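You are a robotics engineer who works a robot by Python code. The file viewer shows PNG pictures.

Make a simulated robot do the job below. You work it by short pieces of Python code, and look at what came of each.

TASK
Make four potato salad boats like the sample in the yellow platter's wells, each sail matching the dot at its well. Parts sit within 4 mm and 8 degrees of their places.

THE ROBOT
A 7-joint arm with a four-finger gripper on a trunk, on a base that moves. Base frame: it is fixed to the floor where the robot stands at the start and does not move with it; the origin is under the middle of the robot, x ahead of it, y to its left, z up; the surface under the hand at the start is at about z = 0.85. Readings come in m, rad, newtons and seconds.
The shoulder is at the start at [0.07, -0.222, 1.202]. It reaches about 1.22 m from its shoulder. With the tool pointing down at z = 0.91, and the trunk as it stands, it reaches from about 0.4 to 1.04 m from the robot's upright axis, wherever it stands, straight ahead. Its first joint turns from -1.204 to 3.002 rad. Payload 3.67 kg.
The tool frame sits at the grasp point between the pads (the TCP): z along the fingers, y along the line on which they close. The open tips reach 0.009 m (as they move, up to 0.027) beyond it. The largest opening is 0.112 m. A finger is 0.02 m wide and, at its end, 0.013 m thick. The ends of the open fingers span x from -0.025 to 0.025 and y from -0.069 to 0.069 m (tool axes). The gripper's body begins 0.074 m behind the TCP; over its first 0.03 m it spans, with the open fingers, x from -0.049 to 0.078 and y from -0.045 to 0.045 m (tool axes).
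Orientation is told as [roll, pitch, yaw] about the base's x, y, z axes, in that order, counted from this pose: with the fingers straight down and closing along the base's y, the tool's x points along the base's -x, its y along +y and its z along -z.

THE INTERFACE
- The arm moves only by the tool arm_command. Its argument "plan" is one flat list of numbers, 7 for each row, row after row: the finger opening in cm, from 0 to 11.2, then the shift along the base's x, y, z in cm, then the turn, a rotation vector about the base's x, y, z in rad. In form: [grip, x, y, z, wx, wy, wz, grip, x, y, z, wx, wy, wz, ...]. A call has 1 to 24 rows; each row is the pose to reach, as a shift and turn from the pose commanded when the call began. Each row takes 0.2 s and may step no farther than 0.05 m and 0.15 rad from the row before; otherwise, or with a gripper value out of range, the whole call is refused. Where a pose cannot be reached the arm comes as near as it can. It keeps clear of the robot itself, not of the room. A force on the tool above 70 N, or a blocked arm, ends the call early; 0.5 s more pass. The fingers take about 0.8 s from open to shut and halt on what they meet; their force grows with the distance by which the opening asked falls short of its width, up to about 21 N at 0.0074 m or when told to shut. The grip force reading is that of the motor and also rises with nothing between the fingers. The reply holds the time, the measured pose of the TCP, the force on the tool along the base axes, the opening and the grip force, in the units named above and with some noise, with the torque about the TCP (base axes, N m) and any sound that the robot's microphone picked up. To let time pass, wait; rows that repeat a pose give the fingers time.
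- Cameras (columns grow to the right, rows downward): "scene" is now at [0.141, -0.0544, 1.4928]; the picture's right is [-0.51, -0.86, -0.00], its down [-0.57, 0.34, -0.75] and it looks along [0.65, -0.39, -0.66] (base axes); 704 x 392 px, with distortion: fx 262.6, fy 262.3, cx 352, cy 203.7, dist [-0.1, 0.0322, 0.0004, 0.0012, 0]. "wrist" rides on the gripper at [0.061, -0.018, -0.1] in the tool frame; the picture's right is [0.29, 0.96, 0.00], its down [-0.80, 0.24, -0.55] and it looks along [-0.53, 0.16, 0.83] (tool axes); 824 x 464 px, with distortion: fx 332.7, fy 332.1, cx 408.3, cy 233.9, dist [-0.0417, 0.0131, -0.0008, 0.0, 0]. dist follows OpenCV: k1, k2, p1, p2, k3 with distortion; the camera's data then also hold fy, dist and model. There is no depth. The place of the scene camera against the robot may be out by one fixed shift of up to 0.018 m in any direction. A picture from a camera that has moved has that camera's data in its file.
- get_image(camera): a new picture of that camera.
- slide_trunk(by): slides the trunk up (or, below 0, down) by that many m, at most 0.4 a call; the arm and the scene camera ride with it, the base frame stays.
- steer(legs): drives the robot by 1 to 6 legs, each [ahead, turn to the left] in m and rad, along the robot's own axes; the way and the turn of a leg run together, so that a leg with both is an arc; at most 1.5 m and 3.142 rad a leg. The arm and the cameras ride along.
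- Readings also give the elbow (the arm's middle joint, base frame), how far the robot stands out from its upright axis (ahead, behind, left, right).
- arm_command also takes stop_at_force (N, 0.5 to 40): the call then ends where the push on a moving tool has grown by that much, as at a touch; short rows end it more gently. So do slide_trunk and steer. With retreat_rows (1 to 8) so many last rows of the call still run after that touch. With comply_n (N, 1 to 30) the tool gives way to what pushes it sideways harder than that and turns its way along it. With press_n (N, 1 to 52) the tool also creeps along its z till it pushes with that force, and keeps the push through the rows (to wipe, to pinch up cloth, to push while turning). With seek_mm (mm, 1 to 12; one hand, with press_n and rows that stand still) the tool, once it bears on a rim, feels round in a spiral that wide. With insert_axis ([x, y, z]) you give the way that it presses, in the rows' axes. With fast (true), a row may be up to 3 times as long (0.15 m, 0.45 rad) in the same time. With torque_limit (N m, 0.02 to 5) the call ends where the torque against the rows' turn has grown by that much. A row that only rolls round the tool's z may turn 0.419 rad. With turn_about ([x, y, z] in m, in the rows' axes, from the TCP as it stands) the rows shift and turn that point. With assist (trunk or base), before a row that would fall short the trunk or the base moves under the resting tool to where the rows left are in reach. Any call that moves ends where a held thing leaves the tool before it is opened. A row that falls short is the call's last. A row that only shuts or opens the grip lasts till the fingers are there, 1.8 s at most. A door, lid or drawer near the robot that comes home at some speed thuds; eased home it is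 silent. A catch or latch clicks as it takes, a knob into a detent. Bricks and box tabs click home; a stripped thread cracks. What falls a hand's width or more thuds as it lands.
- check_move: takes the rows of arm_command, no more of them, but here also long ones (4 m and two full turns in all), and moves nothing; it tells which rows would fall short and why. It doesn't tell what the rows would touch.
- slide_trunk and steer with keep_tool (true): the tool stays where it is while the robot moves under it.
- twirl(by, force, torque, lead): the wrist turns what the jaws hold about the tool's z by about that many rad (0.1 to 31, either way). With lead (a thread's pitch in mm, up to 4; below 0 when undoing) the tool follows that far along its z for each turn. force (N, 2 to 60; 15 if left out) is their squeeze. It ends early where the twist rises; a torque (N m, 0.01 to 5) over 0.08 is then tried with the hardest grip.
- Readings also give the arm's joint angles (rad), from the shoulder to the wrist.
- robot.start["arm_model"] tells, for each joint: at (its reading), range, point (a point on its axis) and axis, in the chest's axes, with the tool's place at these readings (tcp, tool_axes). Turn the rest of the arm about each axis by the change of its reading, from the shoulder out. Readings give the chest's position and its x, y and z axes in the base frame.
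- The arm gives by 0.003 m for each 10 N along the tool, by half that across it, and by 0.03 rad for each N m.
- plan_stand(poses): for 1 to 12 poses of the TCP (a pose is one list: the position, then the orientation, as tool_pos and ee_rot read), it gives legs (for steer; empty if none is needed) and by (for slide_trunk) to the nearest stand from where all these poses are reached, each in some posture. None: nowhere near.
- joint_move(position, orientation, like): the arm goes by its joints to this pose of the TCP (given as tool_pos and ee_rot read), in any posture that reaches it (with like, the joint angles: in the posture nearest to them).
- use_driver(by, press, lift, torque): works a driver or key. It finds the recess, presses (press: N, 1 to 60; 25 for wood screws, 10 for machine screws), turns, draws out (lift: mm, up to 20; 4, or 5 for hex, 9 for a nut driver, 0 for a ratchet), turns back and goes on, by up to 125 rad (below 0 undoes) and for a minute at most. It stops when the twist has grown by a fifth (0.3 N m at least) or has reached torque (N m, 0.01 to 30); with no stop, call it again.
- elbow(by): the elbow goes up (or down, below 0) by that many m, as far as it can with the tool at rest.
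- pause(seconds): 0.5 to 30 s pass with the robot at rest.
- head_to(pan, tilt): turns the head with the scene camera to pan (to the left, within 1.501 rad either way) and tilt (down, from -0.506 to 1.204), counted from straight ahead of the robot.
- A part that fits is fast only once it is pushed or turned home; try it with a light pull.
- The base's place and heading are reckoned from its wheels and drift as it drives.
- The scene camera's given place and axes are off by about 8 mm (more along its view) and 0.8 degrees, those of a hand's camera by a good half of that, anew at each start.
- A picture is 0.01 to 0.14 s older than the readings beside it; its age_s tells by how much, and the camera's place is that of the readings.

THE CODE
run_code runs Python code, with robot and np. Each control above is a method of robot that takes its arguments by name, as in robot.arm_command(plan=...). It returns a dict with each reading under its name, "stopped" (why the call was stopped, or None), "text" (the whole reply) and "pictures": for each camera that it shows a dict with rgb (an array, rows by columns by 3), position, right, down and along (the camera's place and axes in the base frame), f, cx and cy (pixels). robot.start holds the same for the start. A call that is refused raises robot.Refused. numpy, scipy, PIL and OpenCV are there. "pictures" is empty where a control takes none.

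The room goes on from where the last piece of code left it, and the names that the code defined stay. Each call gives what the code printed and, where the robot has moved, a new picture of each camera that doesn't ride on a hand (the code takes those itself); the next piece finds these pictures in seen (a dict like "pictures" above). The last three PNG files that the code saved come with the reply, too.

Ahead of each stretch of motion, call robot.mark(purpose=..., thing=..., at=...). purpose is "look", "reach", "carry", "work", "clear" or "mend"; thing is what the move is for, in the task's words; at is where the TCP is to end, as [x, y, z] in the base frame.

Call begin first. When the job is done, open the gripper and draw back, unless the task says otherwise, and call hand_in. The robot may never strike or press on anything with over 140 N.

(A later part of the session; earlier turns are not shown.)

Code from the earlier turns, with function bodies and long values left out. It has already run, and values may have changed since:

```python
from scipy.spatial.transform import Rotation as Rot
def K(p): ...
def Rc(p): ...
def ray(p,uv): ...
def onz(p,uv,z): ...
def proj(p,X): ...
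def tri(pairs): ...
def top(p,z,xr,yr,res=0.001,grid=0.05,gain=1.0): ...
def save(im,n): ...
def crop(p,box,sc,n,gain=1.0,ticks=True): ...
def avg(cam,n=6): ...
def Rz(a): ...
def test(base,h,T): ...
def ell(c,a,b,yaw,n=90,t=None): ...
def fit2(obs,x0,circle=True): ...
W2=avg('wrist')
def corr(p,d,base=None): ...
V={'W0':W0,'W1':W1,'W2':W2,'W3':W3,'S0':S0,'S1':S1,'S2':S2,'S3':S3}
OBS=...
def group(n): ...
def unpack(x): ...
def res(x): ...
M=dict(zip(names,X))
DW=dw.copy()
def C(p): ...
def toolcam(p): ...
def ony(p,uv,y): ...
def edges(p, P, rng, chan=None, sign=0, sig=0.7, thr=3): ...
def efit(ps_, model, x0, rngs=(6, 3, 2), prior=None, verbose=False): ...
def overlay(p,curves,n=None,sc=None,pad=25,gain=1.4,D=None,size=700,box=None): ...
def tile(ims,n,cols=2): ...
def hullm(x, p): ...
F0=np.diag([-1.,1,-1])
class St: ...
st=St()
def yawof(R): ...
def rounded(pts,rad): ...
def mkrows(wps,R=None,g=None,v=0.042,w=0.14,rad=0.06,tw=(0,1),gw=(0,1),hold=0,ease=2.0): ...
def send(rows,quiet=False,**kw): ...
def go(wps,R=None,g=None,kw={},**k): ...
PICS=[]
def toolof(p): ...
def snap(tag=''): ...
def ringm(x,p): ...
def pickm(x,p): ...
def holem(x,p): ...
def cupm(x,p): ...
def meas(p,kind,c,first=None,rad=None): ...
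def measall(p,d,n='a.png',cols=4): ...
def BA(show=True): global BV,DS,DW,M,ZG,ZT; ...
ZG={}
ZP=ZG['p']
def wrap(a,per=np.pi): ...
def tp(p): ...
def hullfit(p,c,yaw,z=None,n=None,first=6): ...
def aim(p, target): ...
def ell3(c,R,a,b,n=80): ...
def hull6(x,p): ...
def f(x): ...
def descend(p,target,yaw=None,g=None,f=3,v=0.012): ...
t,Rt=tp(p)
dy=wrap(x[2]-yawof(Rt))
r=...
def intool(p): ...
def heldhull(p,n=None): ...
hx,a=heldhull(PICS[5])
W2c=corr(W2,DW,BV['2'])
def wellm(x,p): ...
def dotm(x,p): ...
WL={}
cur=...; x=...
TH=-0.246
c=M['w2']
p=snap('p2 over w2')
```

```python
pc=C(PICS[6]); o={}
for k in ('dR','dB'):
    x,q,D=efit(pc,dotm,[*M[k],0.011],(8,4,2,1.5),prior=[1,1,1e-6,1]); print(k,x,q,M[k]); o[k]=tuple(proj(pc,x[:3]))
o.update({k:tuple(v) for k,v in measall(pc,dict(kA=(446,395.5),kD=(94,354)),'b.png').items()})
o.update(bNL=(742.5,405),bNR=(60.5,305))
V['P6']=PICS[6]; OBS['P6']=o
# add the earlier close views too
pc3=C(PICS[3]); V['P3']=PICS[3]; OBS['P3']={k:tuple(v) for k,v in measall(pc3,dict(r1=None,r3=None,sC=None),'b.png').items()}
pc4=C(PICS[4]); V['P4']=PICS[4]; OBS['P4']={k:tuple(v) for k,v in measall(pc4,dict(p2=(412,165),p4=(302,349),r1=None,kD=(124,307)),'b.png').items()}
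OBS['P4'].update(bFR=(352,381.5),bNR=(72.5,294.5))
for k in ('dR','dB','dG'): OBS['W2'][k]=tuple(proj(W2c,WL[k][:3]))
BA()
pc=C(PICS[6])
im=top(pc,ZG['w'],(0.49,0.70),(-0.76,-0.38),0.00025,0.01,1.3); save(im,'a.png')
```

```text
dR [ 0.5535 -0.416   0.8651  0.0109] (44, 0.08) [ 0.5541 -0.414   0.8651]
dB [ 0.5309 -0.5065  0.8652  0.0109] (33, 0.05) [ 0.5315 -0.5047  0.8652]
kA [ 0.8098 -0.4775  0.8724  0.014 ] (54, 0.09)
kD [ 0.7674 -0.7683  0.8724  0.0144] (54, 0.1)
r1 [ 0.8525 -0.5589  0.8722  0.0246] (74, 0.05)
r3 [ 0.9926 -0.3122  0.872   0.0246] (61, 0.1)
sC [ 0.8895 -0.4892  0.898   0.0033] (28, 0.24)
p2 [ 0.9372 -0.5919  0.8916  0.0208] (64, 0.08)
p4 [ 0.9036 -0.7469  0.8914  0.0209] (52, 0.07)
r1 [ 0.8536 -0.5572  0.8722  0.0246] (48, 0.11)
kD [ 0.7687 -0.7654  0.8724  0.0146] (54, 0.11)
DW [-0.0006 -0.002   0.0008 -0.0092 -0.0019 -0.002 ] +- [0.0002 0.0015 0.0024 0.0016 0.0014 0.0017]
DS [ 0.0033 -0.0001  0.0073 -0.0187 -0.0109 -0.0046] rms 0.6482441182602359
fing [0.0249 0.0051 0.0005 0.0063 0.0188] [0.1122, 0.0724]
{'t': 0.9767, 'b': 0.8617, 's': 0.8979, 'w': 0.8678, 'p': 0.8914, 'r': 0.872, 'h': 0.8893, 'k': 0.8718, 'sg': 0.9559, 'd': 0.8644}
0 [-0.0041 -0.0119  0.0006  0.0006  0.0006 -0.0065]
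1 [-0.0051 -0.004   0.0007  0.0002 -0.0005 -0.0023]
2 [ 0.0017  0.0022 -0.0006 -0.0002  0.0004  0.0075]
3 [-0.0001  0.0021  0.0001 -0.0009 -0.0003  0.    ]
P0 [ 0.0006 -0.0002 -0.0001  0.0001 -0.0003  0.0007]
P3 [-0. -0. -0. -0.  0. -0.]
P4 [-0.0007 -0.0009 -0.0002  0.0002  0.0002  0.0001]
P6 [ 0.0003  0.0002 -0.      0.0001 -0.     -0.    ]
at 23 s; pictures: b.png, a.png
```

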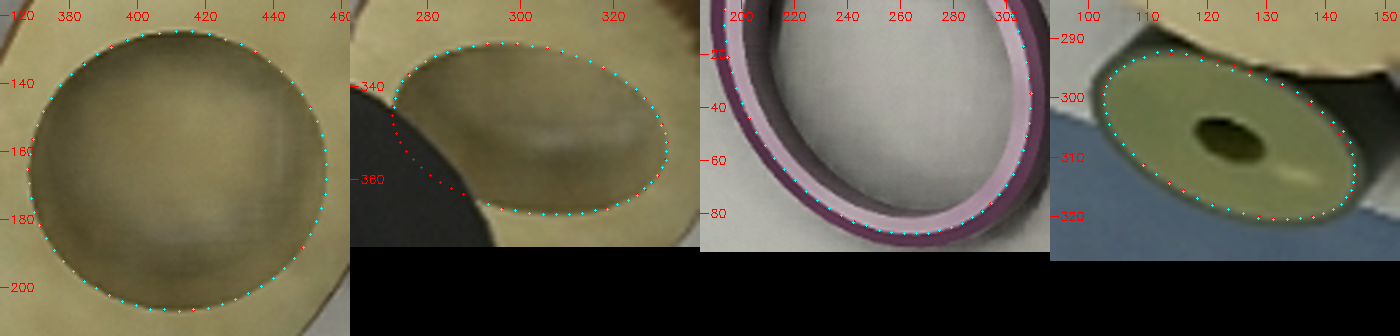

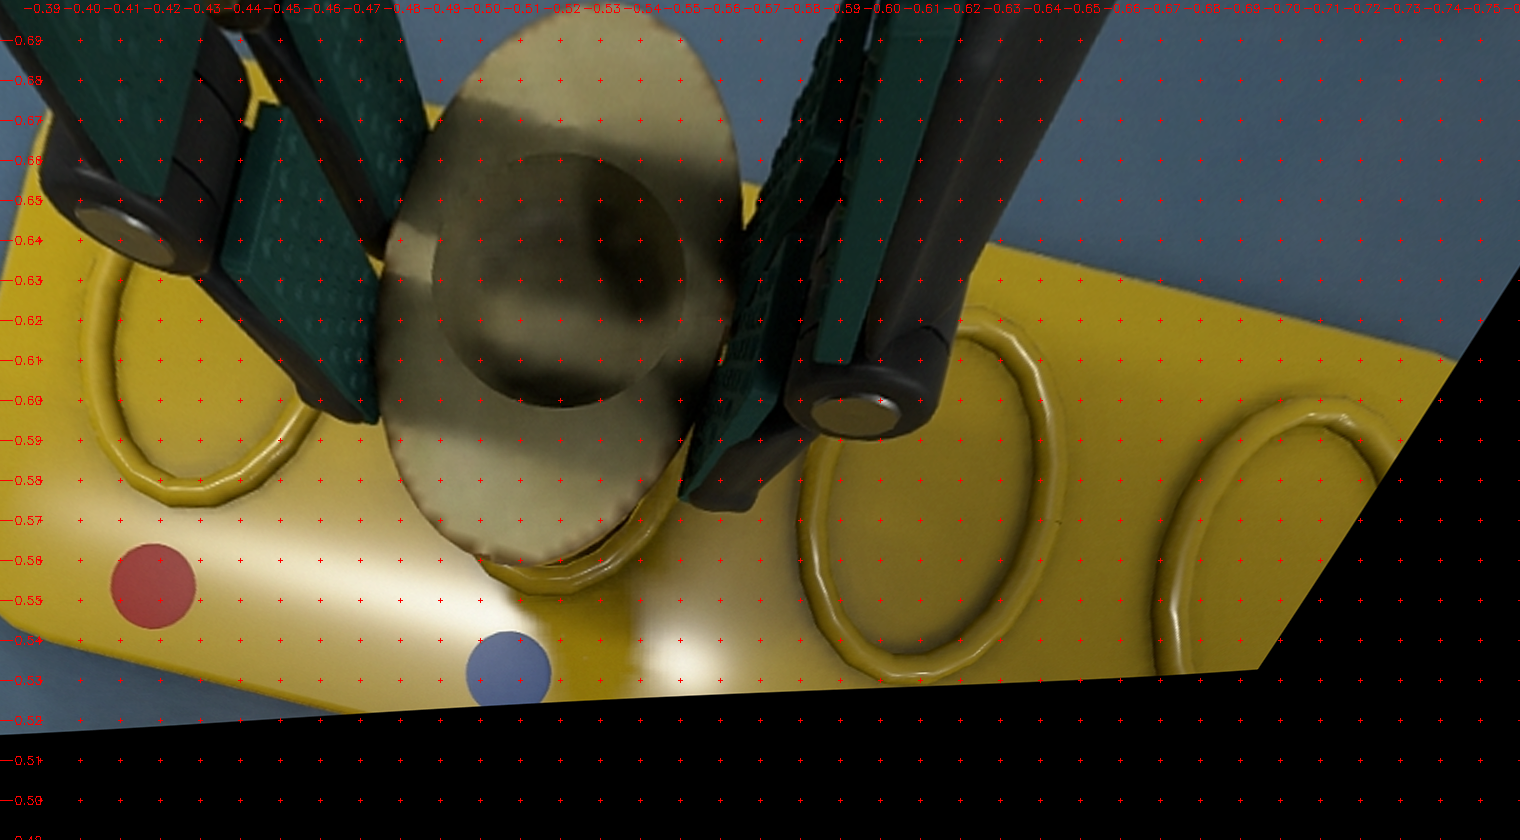

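```python
for v in OBS:
    for k in ('w1','w2','w3','w4'): OBS[v].pop(k,None)
print(M['dR'],M['dB'],M['dG'],M['dO'])
def platm(x,p): # well2 centre x,y, heading, pitch, a, b, r, z
    out=[]
    for i in range(4):
        c=np.array([x[0],x[1],0])+Rz(x[2])@[0,-(i-1)*x[3],0]; c[2]=x[7]
        E=ell(c,x[4],x[5],x[2],60); T=np.roll(E,-1,0)-np.roll(E,1,0); vv=E-p['position']; n=np.cross(T,vv); n/=np.linalg.norm(n,axis=1,keepdims=True)
        n*=np.sign(((E-c)*n).sum(1))[:,None]
        for sgn in (1,-1):
            Q=E+sgn*n*x[6]
            low=Q[:,2]<ZG['d']
            nh=n.copy(); nh[:,2]=0; nh/=np.linalg.norm(nh,axis=1,keepdims=True)
            Q[low]=(E+sgn*nh*np.sqrt(max(x[6]**2-(x[7]-ZG['d'])**2,1e-8)))[low]; Q[low,2]=ZG['d']
            out.append((Q,None,0,None))
    return out
dd=M['dR']-M['dG']; TH=np.arctan2(-dd[0],dd[1]); pitch=np.linalg.norm(dd[:2])/2
w2=M['dB'][:2]+0.070*np.array([np.cos(TH),np.sin(TH)]); print(TH,pitch,w2)
xp=[*w2,TH,pitch,0.0447,0.0292,0.0034,ZG['d']+0.0015]
W2c=corr(W2,DW,BV['2'])
overlay(pc,[c[0] for c in platm(xp,pc)],'a.png',box=(0,0,680,260),sc=2.3);overlay(W2c,[c[0] for c in platm(xp,W2c)],'b.png',size=1500);
```

```text
[ 0.5545 -0.4158  0.8644] [ 0.5321 -0.5065  0.8645] [ 0.5096 -0.5973  0.8644] [ 0.486  -0.6879  0.8644]
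-0.2420932098724484 0.09352344219043253 [ 0.6    -0.5233]
at 23 s; pictures: a.png, b.png
```

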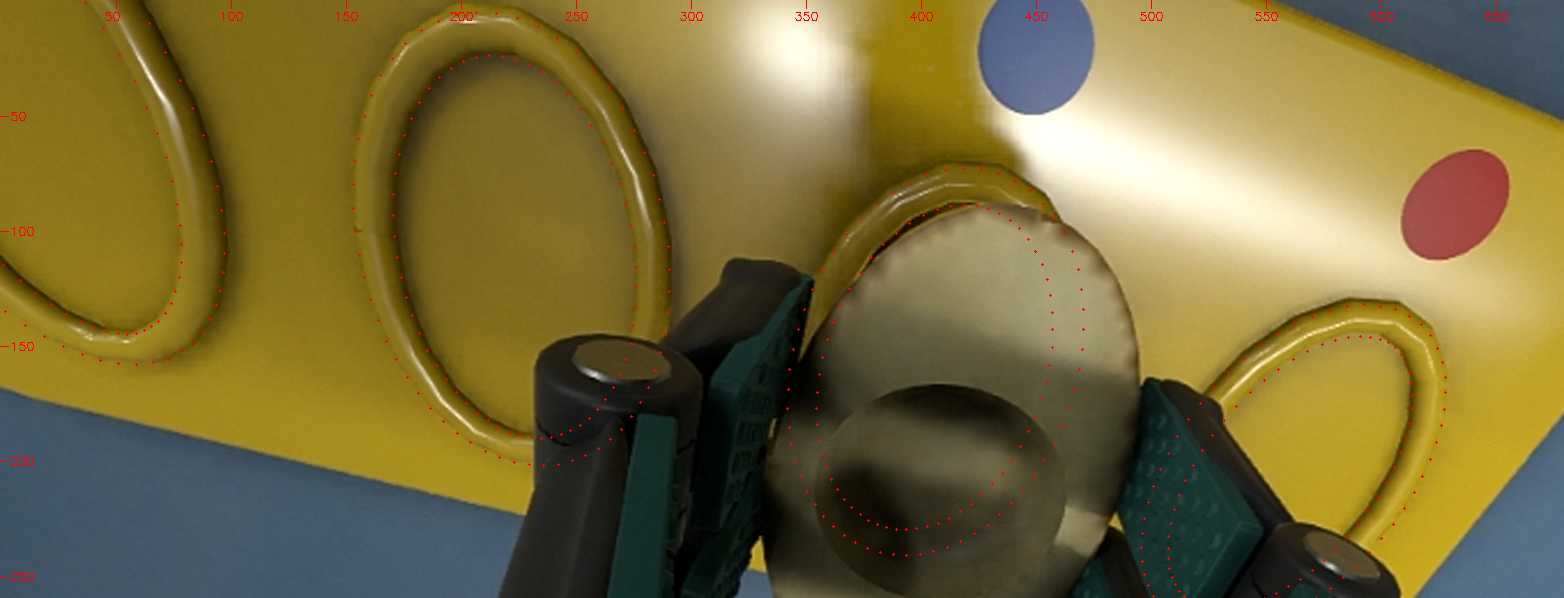

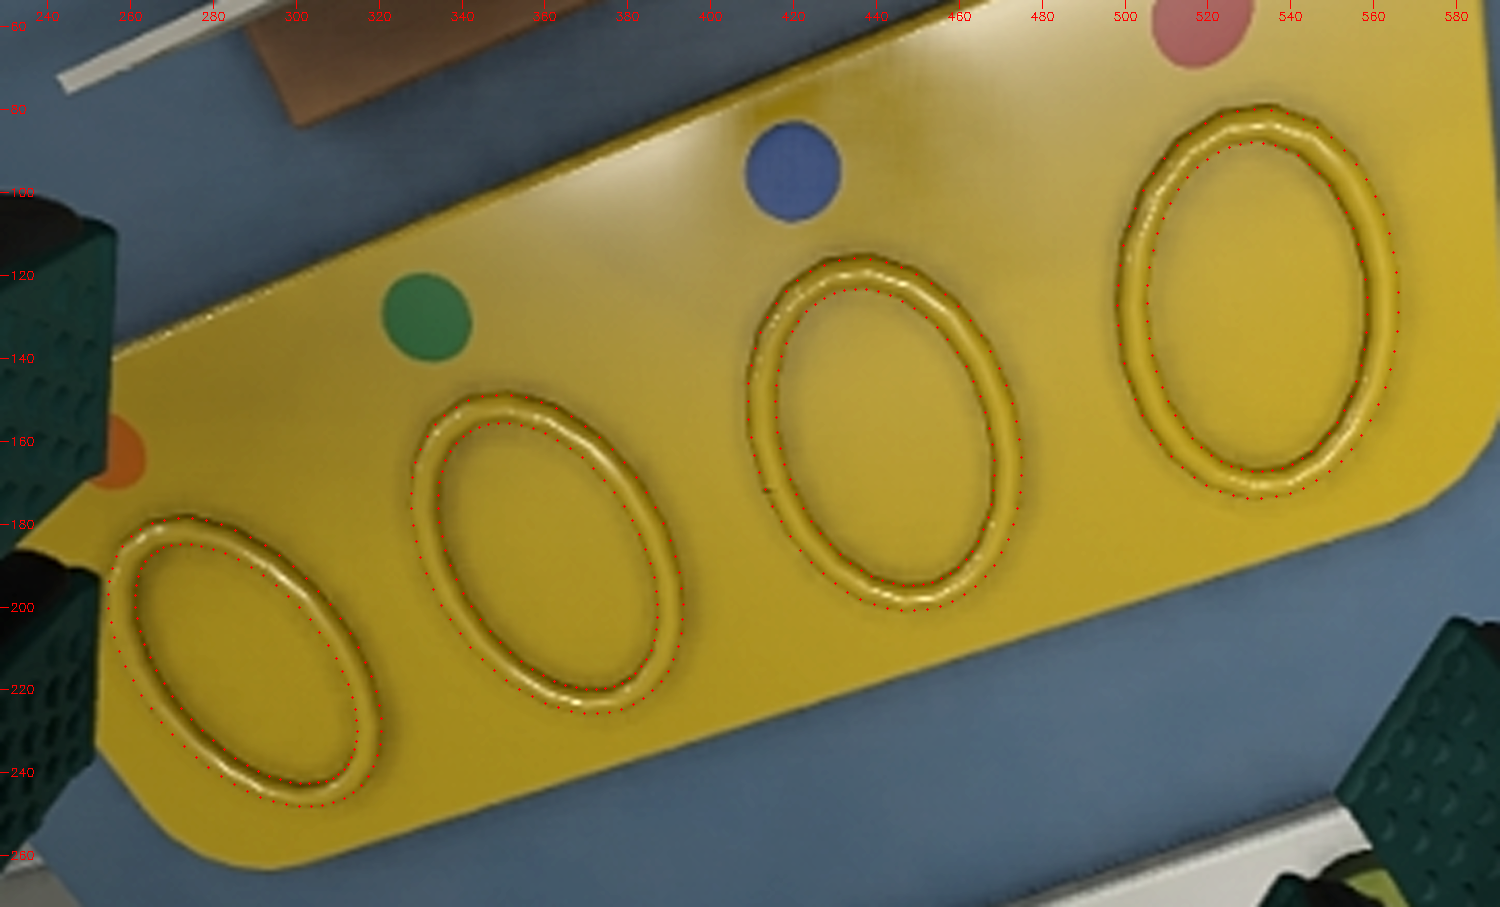

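```python
U=np.array([np.cos(TH),np.sin(TH),0]); Vv=np.array([-np.sin(TH),np.cos(TH),0])
WELL={i+1:M['dB']+0.0695*U-(i-1)*pitch*Vv for i in range(4)}; print(WELL)
def setdown(p,target,R=None,f=2.0,over=0.003,near=0.003,step=0.001,v=0.012,frac=0.3,quiet=False):
    gp=aim(p,target); d=st.p[2]-gp[2]-near
    rows=mkrows([[gp[0],gp[1],st.p[2]-frac*d],gp+[0,0,near]],R,v=v,tw=(0,.5),rad=0.005,ease=1.0)
    ext=[rows[-1]+[0,0,0,-100*step*(i+1),0,0,0] for i in range(int(round((near+over)/step)))]
    return send(np.vstack([rows]+ext),stop_at_force=f)
def place_hull(p,i,zc):
    hx,_=heldhull(p); t,Rt=tp(p); dy=wrap(TH-(yawof(Rt)+hx[5]))
    off=Rz(dy)@Rt@hx[:3]; tg=WELL[i]-off; tg[2]=zc
    return setdown(p,tg,yawof(st.R)+dy)
r=place_hull(PICS[6],2,0.904); print(r['text'])
p=snap('p2 down'); crop(p,(0,0,824,464),1.5,'a.png',1.3); hx,_=heldhull(p)
```

```text
{1: array([ 0.622 , -0.4324,  0.8645]), 2: array([ 0.5995, -0.5232,  0.8645]), 3: array([ 0.5771, -0.614 ,  0.8645]), 4: array([ 0.5547, -0.7047,  0.8645])}
held [ 0.0012 -0.0001 -0.0098 -0.0046  0.0181  0.0015] (123, 0.29)
t 25.4 n 10 cmd [ 0.5993 -0.5219  0.9012] -0.247 got [0.598, -0.5226, 0.9019] [0.003, 0.0, -0.241] F [0.6, -0.3, -0.1] w 0.0564 6.4  []
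time_s: 25.4
tool_pos: [0.598, -0.5226, 0.9019]
ee_rot: [0.003, 0.0, -0.241]
contact_force: [0.6, -0.3, -0.1]
torque: [0.02, -0.01, -0.03]
grip_width: 0.0564
finger_force: 6.4
joint angles: [2.403, 0.173, 0.311, 2.231, -1.005, -0.396, 0.833]
elbow: [0.4139, -0.6089, 1.559]
joints allow a turn about the tool's z of: [3.491, -4.014]
trunk travel left (down, up): [-0.65, 0.19]
robot x, y, heading: [0.1675, -0.1364, -0.505]
stands out: [0.627, 0.28, 0.3, 0.377]
chest position: [0.1688, -0.1354, 1.2019]
chest axes: [[0.8773, -0.4799, -0.0001], [0.4799, 0.8773, 0.0003], [0.0, -0.0003, 1.0]]
head pan, tilt: [-0.538, 0.717]
pic 7 p2 down tool from cam [ 0.5999 -0.5232  0.9008] [ 0.0021  0.0006 -0.2422]
held [ 0.0009 -0.0001 -0.0094 -0.0142  0.0211  0.0107] (119, 0.33)
at 25 s; pictures: scene, a.png
```

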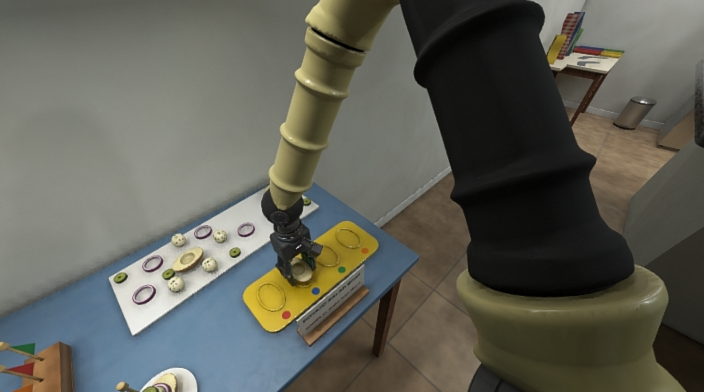

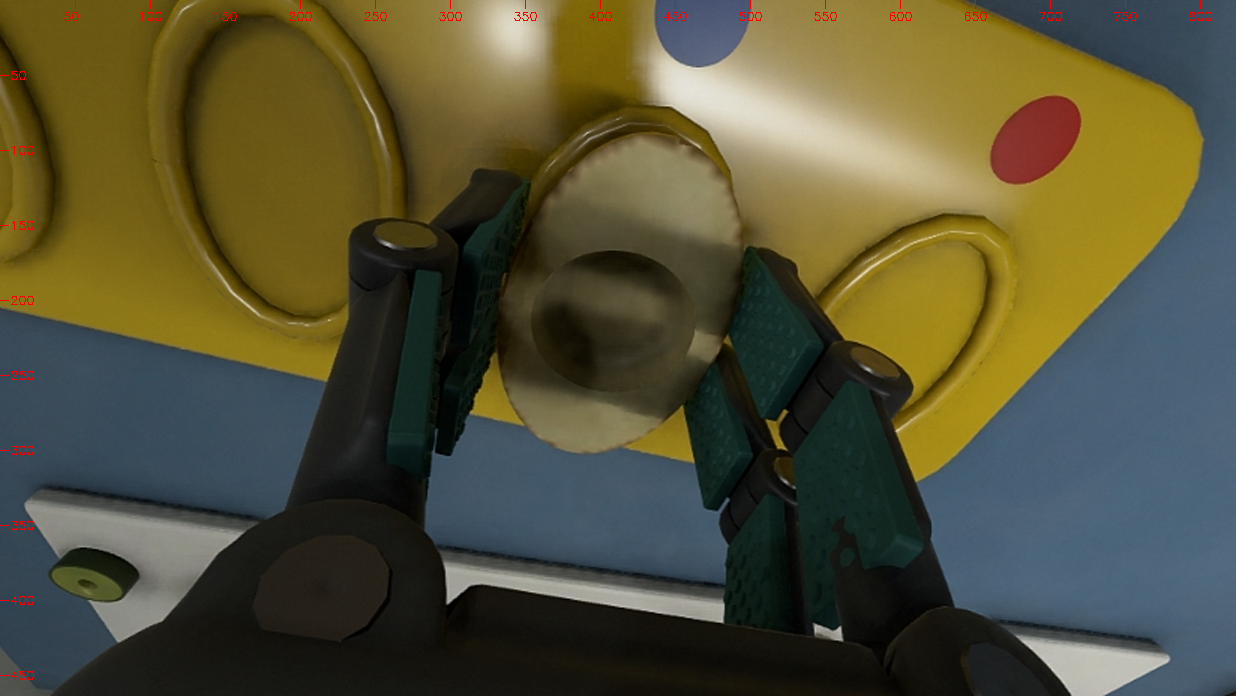

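```python
r=send([[st.g,0,0,-0.08*(i+1),0,0,0] for i in range(8)],stop_at_force=2.0); print(r['text'][:300])
p=snap('p2 down'); hx,_=heldhull(p)
```

```text
t 26.4 n 8 cmd [ 0.5991 -0.5244  0.9023] -0.247 got [0.5991, -0.5244, 0.9023] [0.003, 0.0, -0.241] F [0.1, 0.3, 0.9] w 0.0564 6.6 STOP:stopped in row 2: the force on the tool changed by as much as was asked; the commanded pose now lies on the row's line, as far along as the tool got []
time_s: 26.4
tool_pos: [0.5991, -0.5244, 0.9023]
ee_rot: [0.003, 0.0, -0.241]
contact_force: [0.1, 0.3, 0.9]
torque: [-0.06, 0.02, -0.02]
grip_width: 0.0564
finger_force: 6.6
joint angles: [2.402, 0.171, 0.309, 2.229, -1.005, -0.394, 0.833]
elbow: [0.4132, -0.6119, 1.5594]
joints allow a turn about 
pic 8 p2 down tool from cam [ 0.6003 -0.5242  0.9   ] [-0.0001 -0.001  -0.2433]
held [ 0.001  -0.0002 -0.0094 -0.0095  0.0228  0.0094] (121, 0.32)
at 26 s; pictures: scene
```

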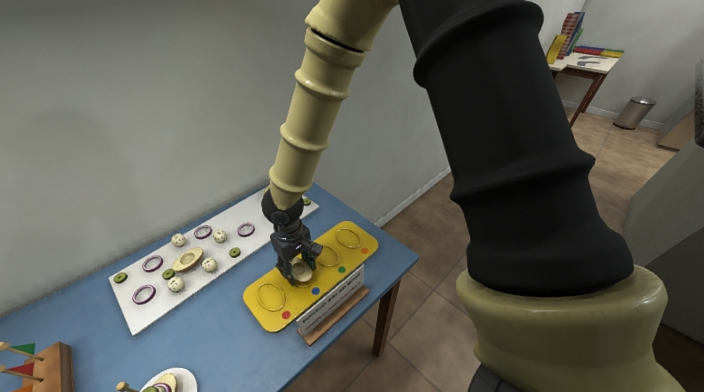

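```python
import re
st.p=np.array([0.5993,-0.5219,0.9005])
def send(rows,quiet=False,**kw):
    rows=np.array(rows,float); r=robot.arm_command(plan=[float(v) for v in rows.ravel()],**kw)
    if r['stopped']:
        m=re.search(r'row (\d+)',r['stopped']); k=min(int(m.group(1)),len(rows))-1 if m else len(rows)-1
        path=np.vstack([np.zeros(3),rows[:k+1,1:4]/100])+st.p
        tt=np.array(r['tool_pos']); best=None
        for a,b in zip(path[:-1],path[1:]):
            d=b-a; s=np.clip((tt-a)@d/(d@d+1e-12),0,1); q=a+s*d
            if best is None or np.linalg.norm(q-tt)<np.linalg.norm(best-tt): best=q
        st.p=best; st.R=Rot.from_rotvec(rows[k,4:]).as_matrix()@st.R; st.g=rows[k,0]
    else:
        st.p=st.p+rows[-1,1:4]/100; st.R=Rot.from_rotvec(rows[-1,4:]).as_matrix()@st.R; st.g=rows[-1,0]
    st.r=r; st.log.append((st.p.copy(),st.R.copy(),{k:v for k,v in r.items() if k!='pictures'}))
    if not quiet: print('t',r['time_s'],'n',len(rows),'cmd',st.p,round(yawof(st.R),3),'got',r['tool_pos'],r['ee_rot'],'F',r['contact_force'],'w',r['grip_width'],r['finger_force'],'STOP:'+str(r['stopped'])[:60] if r['stopped'] else '',[l for l in r['text'].split('\n') if 'sound' in l.lower() or 'short' in l.lower() or 'heard' in l.lower()])
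    return r
def grip(g): return send([[g,0,0,0,0,0,0]])
robot.mark(purpose='clear',thing='potato half',at=[st.p[0],st.p[1],0.95])
grip(7.8)
p=snap('p2 released'); pc=C(p)
x,a=hullfit(pc,WELL[2],TH,z=0.891); xd,q,D=efit(pc,dotm,[*M['dR'],0.011],(8,4,2,1.5),prior=[1,1,1e-6,1]); print('err',x[:2]-WELL[2][:2]-(xd[:2]-M['dR'][:2]),x[2]-TH)
c=M['p3']
robot.mark(purpose='reach',thing='potato half',at=[c[0],c[1],ZP+0.009])
go([[st.p[0],st.p[1],0.975],[c[0],c[1],0.975],[c[0],c[1],ZP+0.05]],1.25-np.pi,8.4,rad=0.06,tw=(0.12,0.95),gw=(0.3,0.6),v=0.04)
p=snap('p3 hover'); pc=C(p)
x,b=hullfit(pc,c,1.25); tile([a,b],'b.png'); crop(p,(0,0,824,464),1.5,'a.png',1.3);
```

```text
t 26.9 n 1 cmd [ 0.5993 -0.5219  0.9005] -0.247 got [0.5993, -0.5227, 0.9007] [0.003, 0.0, -0.241] F [-0.3, 0.2, -0.3] w 0.0781 0.1  []
pic 9 p2 released tool from cam [ 0.5993 -0.5235  0.8997] [-0.0004 -0.0001 -0.2429]
hull [ 0.6005 -0.5244 -0.2536  0.047   0.0282  0.0206  0.891 ] (131, 0.37)
err [0.0002 0.0001] -0.011553571075878816
t 30.8 n 17 cmd [ 0.7984 -0.6812  0.9414] -1.892 got [0.7972, -0.6823, 0.9404] [0.002, 0.003, -1.893] F [-0.5, -0.5, -0.7] w 0.0835 0.1  []
pic 10 p3 hover tool from cam [ 0.7978 -0.6824  0.9412] [ 0.0004  0.0029 -1.8929]
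hull [ 0.8012 -0.6823  1.2855  0.0466  0.0284  0.0207  0.8914] (157, 0.24)
at 31 s; pictures: scene, b.png, a.png
```

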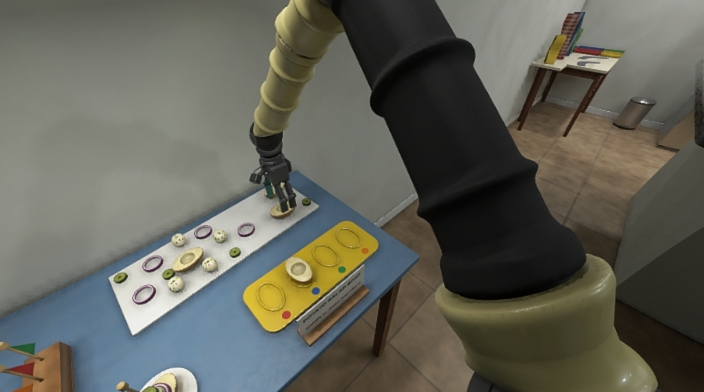

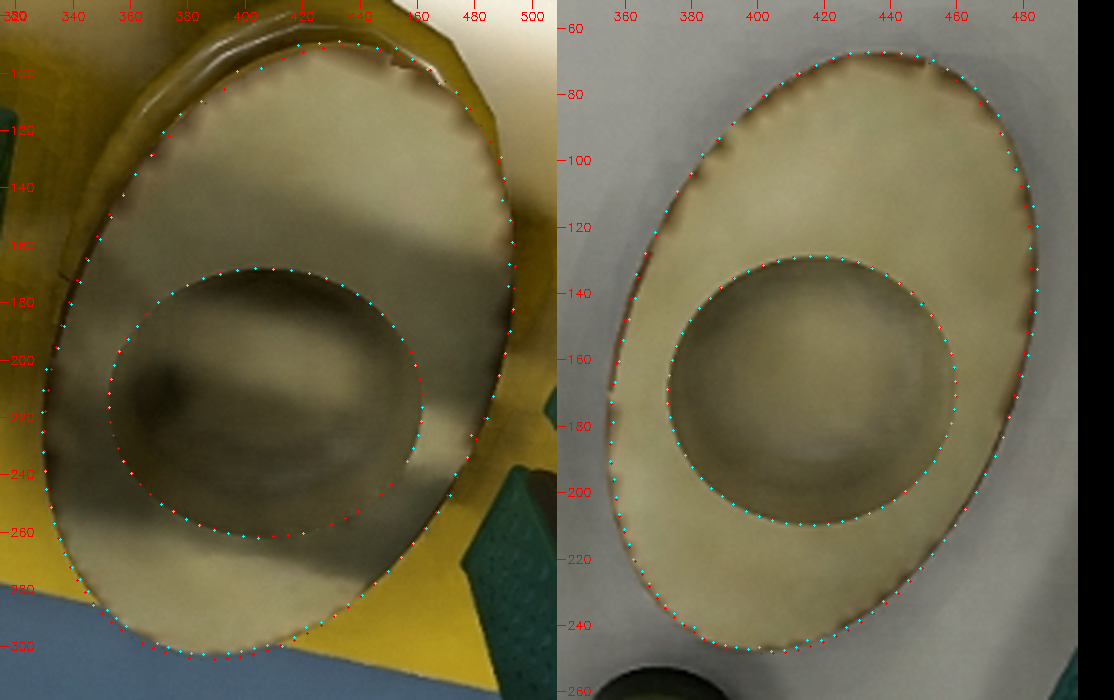

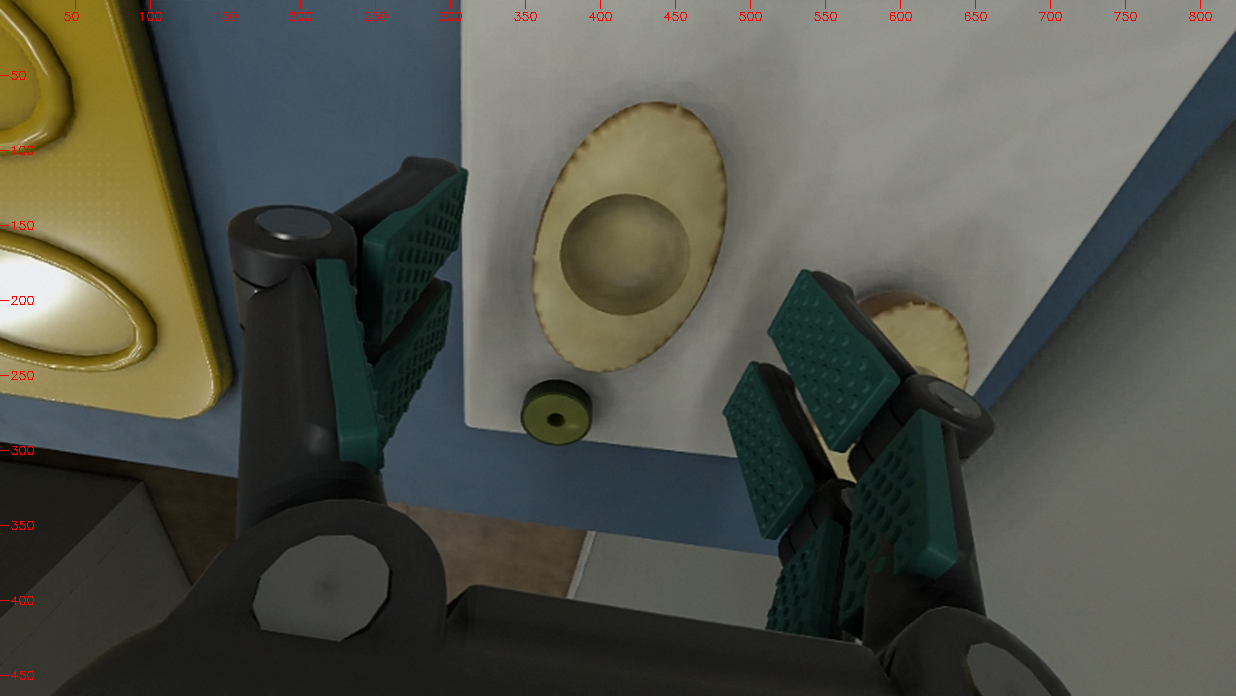

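```python
DOT={i+1:M['dB']-(i-1)*pitch*Vv for i in range(4)}
def plat_off(p,which):
    pc=C(p); offs=[]; ims=[]
    for i in which:
        x,q,D=efit(pc,dotm,[*DOT[i],0.0109],(8,4,2,1.5),prior=[1,1,1e-6,0.0005]); print('dot',i,x[:2]-DOT[i][:2],x[3].round(4),q)
        if q[0]>20 and q[1]<0.2: offs.append(x[:2]-DOT[i][:2])
    return np.r_[np.mean(offs,0),0]
def grasp_hull(p,x):
    t,Rt=tp(p); dy=wrap(x[2]-yawof(Rt))
    r=descend(p,[x[0],x[1],ZP+0.009],yawof(st.R)+dy)
    assert not r['stopped']
    r=grip(5.2); assert 0.054<r['grip_width']<0.059 and r['finger_force']>4
    p=snap('held'); hx,a=heldhull(p); assert np.abs(hx[3:5]).max()<0.07
    return hx
def carry_hull(i,hx):
    c=WELL[i]-Rz(TH)@[hx[0],hx[1],0]
    robot.mark(purpose='carry',thing='potato half',at=[c[0],c[1],0.9007])
    go([[st.p[0],st.p[1],0.99],[c[0],c[1],0.99],[c[0],c[1],0.938]],TH-hx[5],rad=0.06,tw=(0.08,0.88),v=0.04)
    p=snap('over w%d'%i); crop(p,(0,0,824,464),1.5,'a.png',1.3); return p
hx=grasp_hull(p,x); p=carry_hull(3,hx); off=plat_off(p,[2,3]); print(off); hx,_=heldhull(p)
```

```text
t 32.8 n 5 cmd [ 0.8018 -0.6811  0.9006] -1.855 got [0.8018, -0.6828, 0.9019] [-0.003, 0.002, -1.852] F [-0.2, 0.3, 0.2] w 0.0835 0.1  []
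t 33.9 n 1 cmd [ 0.8018 -0.6811  0.9006] -1.855 got [0.8014, -0.6823, 0.9017] [-0.002, 0.004, -1.852] F [-0.5, 0.3, 0.7] w 0.0564 9.7  []
pic 11 held tool from cam [ 0.8014 -0.6813  0.8995] [-0.0016  0.0025 -1.8561]
held [ 0.0001 -0.0002 -0.009  -0.02    0.0147 -0.0218] (134, 0.28)
t 37.9 n 17 cmd [ 0.5771 -0.6138  0.938 ] -0.22 got [0.5768, -0.6162, 0.938] [0.002, 0.002, -0.221] F [-0.1, 0.4, -0.3] w 0.0564 10.3  []
pic 12 over w3 tool from cam [ 0.5782 -0.6151  0.9385] [ 0.0021  0.0022 -0.2223]
dot 2 [0.0012 0.0003] 0.0109 (44, 0.04)
dot 3 [0.0012 0.0001] 0.0109 (28, 0.06)
[0.0012 0.0002 0.    ]
held [ 0.0002 -0.0001 -0.0092 -0.0165  0.0165 -0.0246] (111, 0.34)
at 38 s; pictures: scene, a.png
```

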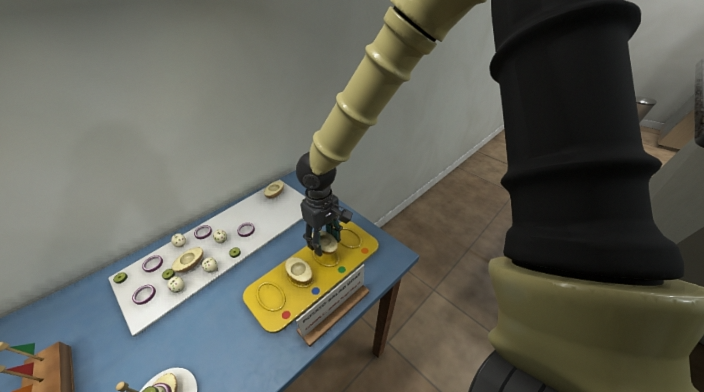

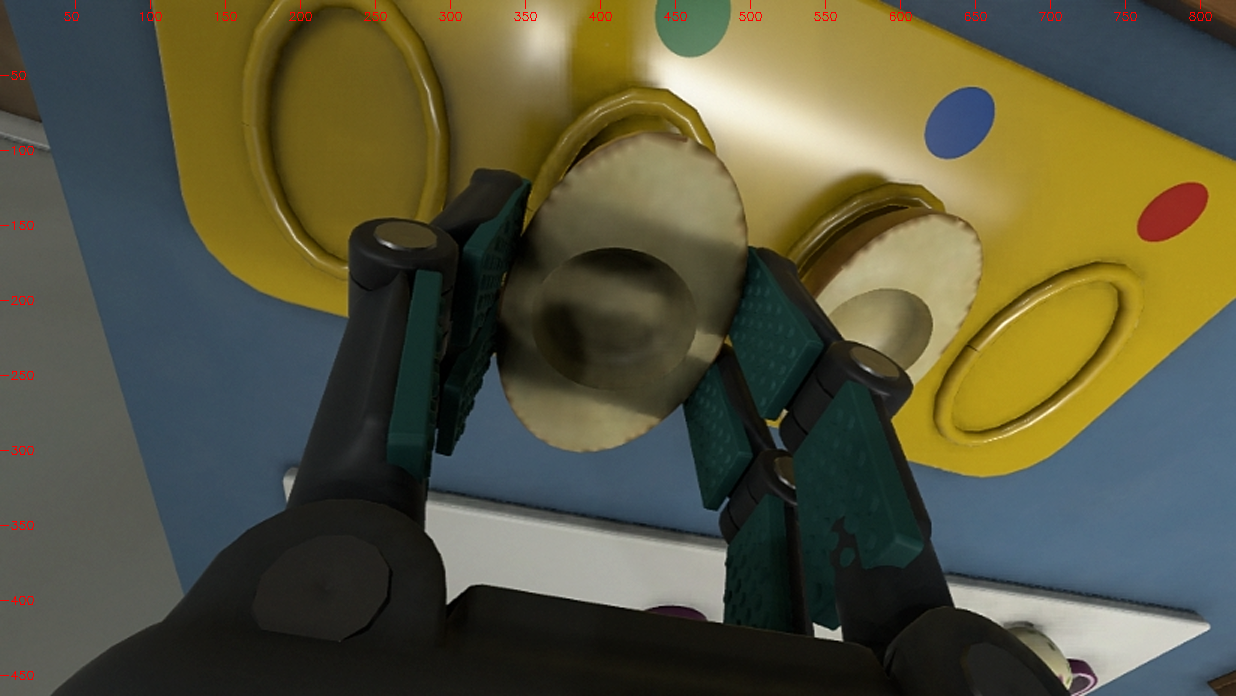

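```python
def aim(p,target):
    t,_=tp(p); g=p['cmd'][0]+np.array(target)-t; g[2]=target[2]; return g
def place_hull(p,i,off,hx,zc=0.9003):
    t,Rt=tp(p); dy=wrap(TH-(yawof(Rt)+hx[5]))
    tg=WELL[i]+off-Rz(dy)@Rt@hx[:3]; tg[2]=zc
    r=setdown(p,tg,yawof(st.R)+dy,near=0.002,over=0.003)
    assert r['stopped'] and st.p[2]<zc+0.003
    robot.mark(purpose='clear',thing='potato half',at=[st.p[0],st.p[1],0.95])
    grip(7.6)
    p=snap('released w%d'%i); x,a=hullfit(C(p),WELL[i],TH,z=0.891); o=plat_off(p,[j for j in (i-1,i) if j>0]); print('err',x[:2]-WELL[i][:2]-o[:2],x[2]-TH)
    return a
def reach_hull(c,yaw):
    robot.mark(purpose='reach',thing='potato half',at=[c[0],c[1],ZP+0.009])
    go([[st.p[0],st.p[1],0.975],[c[0],c[1],0.975],[c[0],c[1],ZP+0.05]],yaw-np.pi,8.4,rad=0.06,tw=(0.12,0.95),gw=(0.3,0.6),v=0.04)
    p=snap('hover'); x,b=hullfit(C(p),c,yaw); crop(p,(0,0,824,464),1.5,'a.png',1.3); return p,x,b
a=place_hull(p,3,off,hx)
p,x,b=reach_hull(M['p4'],1.70); tile([a,b],'b.png')
```

```text
t 40.5 n 9 cmd [ 0.5771 -0.6123  0.8997] -0.215 got [0.5761, -0.6134, 0.8997] [0.002, 0.004, -0.213] F [1.0, 0.2, 1.3] w 0.0564 10.1 STOP:stopped in row 7: the force on the tool changed by as much a []
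t 41.1 n 1 cmd [ 0.5771 -0.6123  0.8997] -0.215 got [0.5761, -0.6138, 0.8994] [0.002, 0.004, -0.213] F [-0.4, 0.3, 0.5] w 0.0755 0.1  []
pic 13 released w3 tool from cam [ 0.5776 -0.6137  0.9005] [ 0.0021  0.0044 -0.2145]
hull [ 0.5778 -0.6134 -0.2495  0.047   0.0288  0.0205  0.891 ] (134, 0.31)
dot 2 [0.001  0.0001] 0.0109 (44, 0.06)
dot 3 [ 0.001  -0.0003] 0.011 (26, 0.07)
err [-0.0003  0.0006] -0.007444555801512348
t 44.2 n 13 cmd [ 0.9037 -0.7473  0.9414] -1.442 got [0.9042, -0.7482, 0.9407] [-0.001, 0.0, -1.441] F [0.5, 0.4, 0.2] w 0.0835 0.1  []
pic 14 hover tool from cam [ 0.9028 -0.746   0.9411] [-0.002   0.0008 -1.4432]
hull [ 0.903  -0.7456  1.6761  0.047   0.0288  0.0208  0.8914] (156, 0.16)
at 44 s; pictures: scene, a.png, b.png
```

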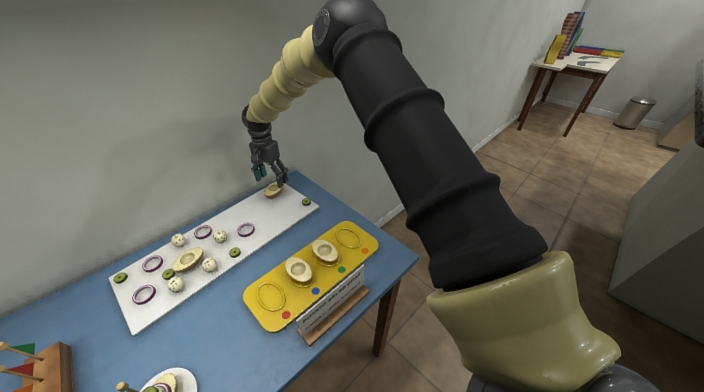

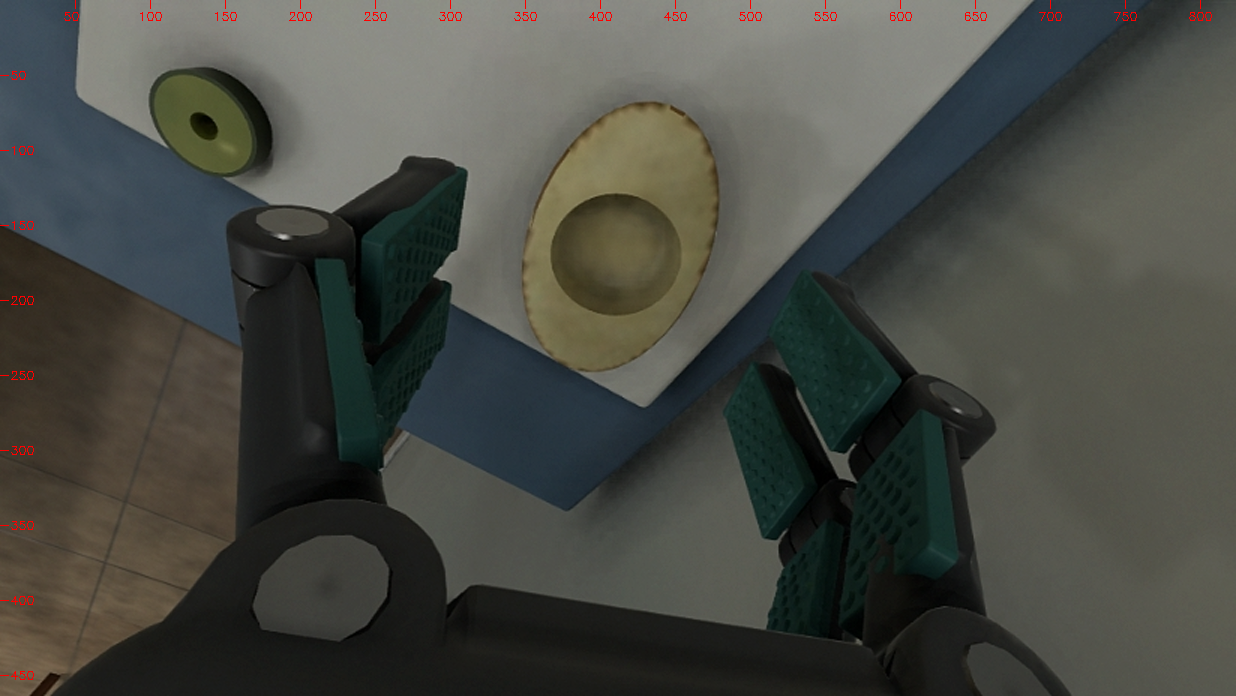

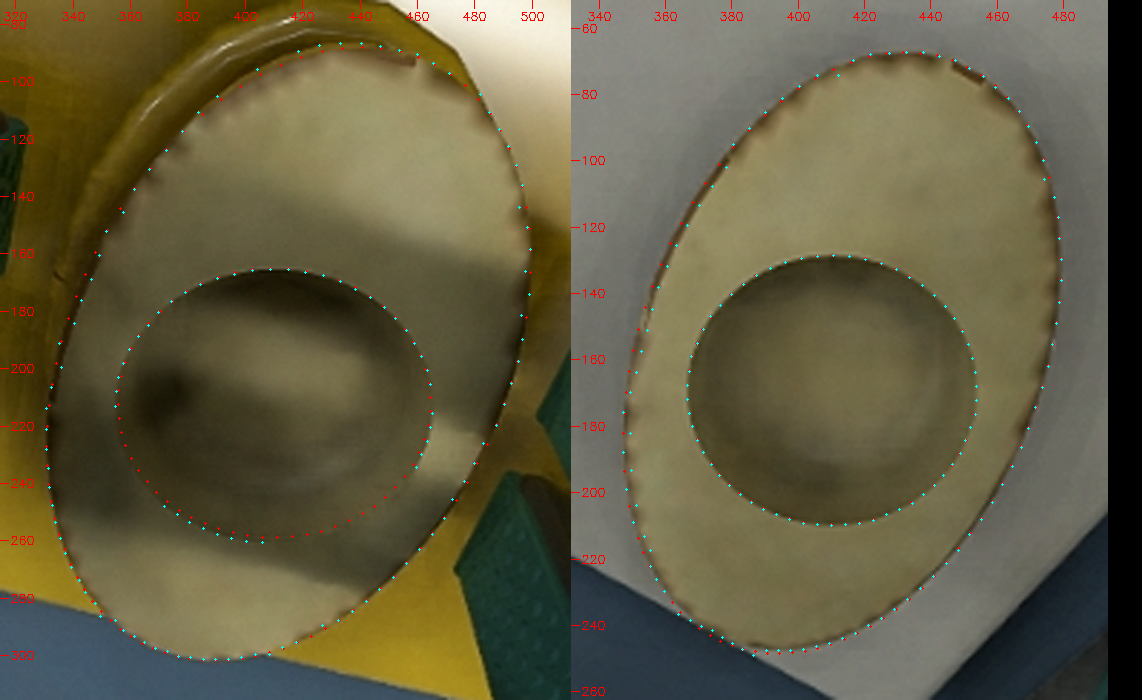

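```python
hx=grasp_hull(p,x); p=carry_hull(4,hx); off=plat_off(p,[3,4]); print(off); hx,_=heldhull(p)
assert np.linalg.norm(off)<0.004
a=place_hull(p,4,off,hx); save(a,'b.png')
# scoop shape from the close pictures
crop(PICS[2],(125,80,290,225),6,'c.png',1.4);
```

```text
t 46.3 n 5 cmd [ 0.9039 -0.747   0.9004] -1.464 got [0.9032, -0.7503, 0.9017] [0.001, 0.0, -1.46] F [-0.2, 0.9, -0.6] w 0.0835 0.0  []
t 47.5 n 1 cmd [ 0.9039 -0.747   0.9004] -1.464 got [0.9029, -0.7503, 0.9015] [0.001, 0.0, -1.46] F [-0.2, 0.3, 0.5] w 0.0569 10.2  []
pic 15 held tool from cam [ 0.904  -0.7486  0.9002] [-0.001  -0.0001 -1.4598]
held [-0.0023 -0.0001 -0.01   -0.011   0.0192  0.0048] (139, 0.25)
t 50.9 n 14 cmd [ 0.5569 -0.7052  0.938 ] -0.247 got [0.5574, -0.7044, 0.9395] [0.001, -0.002, -0.241] F [0.3, 0.4, -0.4] w 0.0569 10.1  []
pic 16 over w4 tool from cam [ 0.5581 -0.7041  0.9393] [ 0.0001 -0.0018 -0.2458]
dot 3 [ 0.0017 -0.0004] 0.0109 (44, 0.05)
dot 4 [ 0.0016 -0.0002] 0.0109 (24, 0.03)
[ 0.0016 -0.0003  0.    ]
held [-0.0024 -0.0002 -0.0098 -0.0178  0.0276  0.0084] (113, 0.32)
t 53.7 n 9 cmd [ 0.5575 -0.7065  0.9018] -0.252 got [0.5575, -0.7086, 0.9018] [0.0, -0.001, -0.252] F [-0.6, 0.0, -0.5] w 0.0569 10.0 STOP:stopped in row 8: the force on the tool changed by as much a []
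t 54.2 n 1 cmd [ 0.5575 -0.7065  0.9018] -0.252 got [0.5571, -0.7082, 0.9013] [0.002, -0.001, -0.252] F [0.0, 0.6, 0.3] w 0.0759 0.1  []
pic 17 released w4 tool from cam [ 0.5577 -0.7081  0.9013] [-0.0001 -0.0025 -0.2542]
hull [ 0.5556 -0.7077 -0.2537  0.0468  0.0287  0.0206  0.891 ] (128, 0.4)
dot 3 [ 0.0006 -0.0013] 0.0109 (44, 0.05)
dot 4 [ 0.0006 -0.0012] 0.0109 (22, 0.05)
err [ 0.0002 -0.0017] -0.011563516386346923
at 54 s; pictures: scene, a.png, b.png, c.png
```

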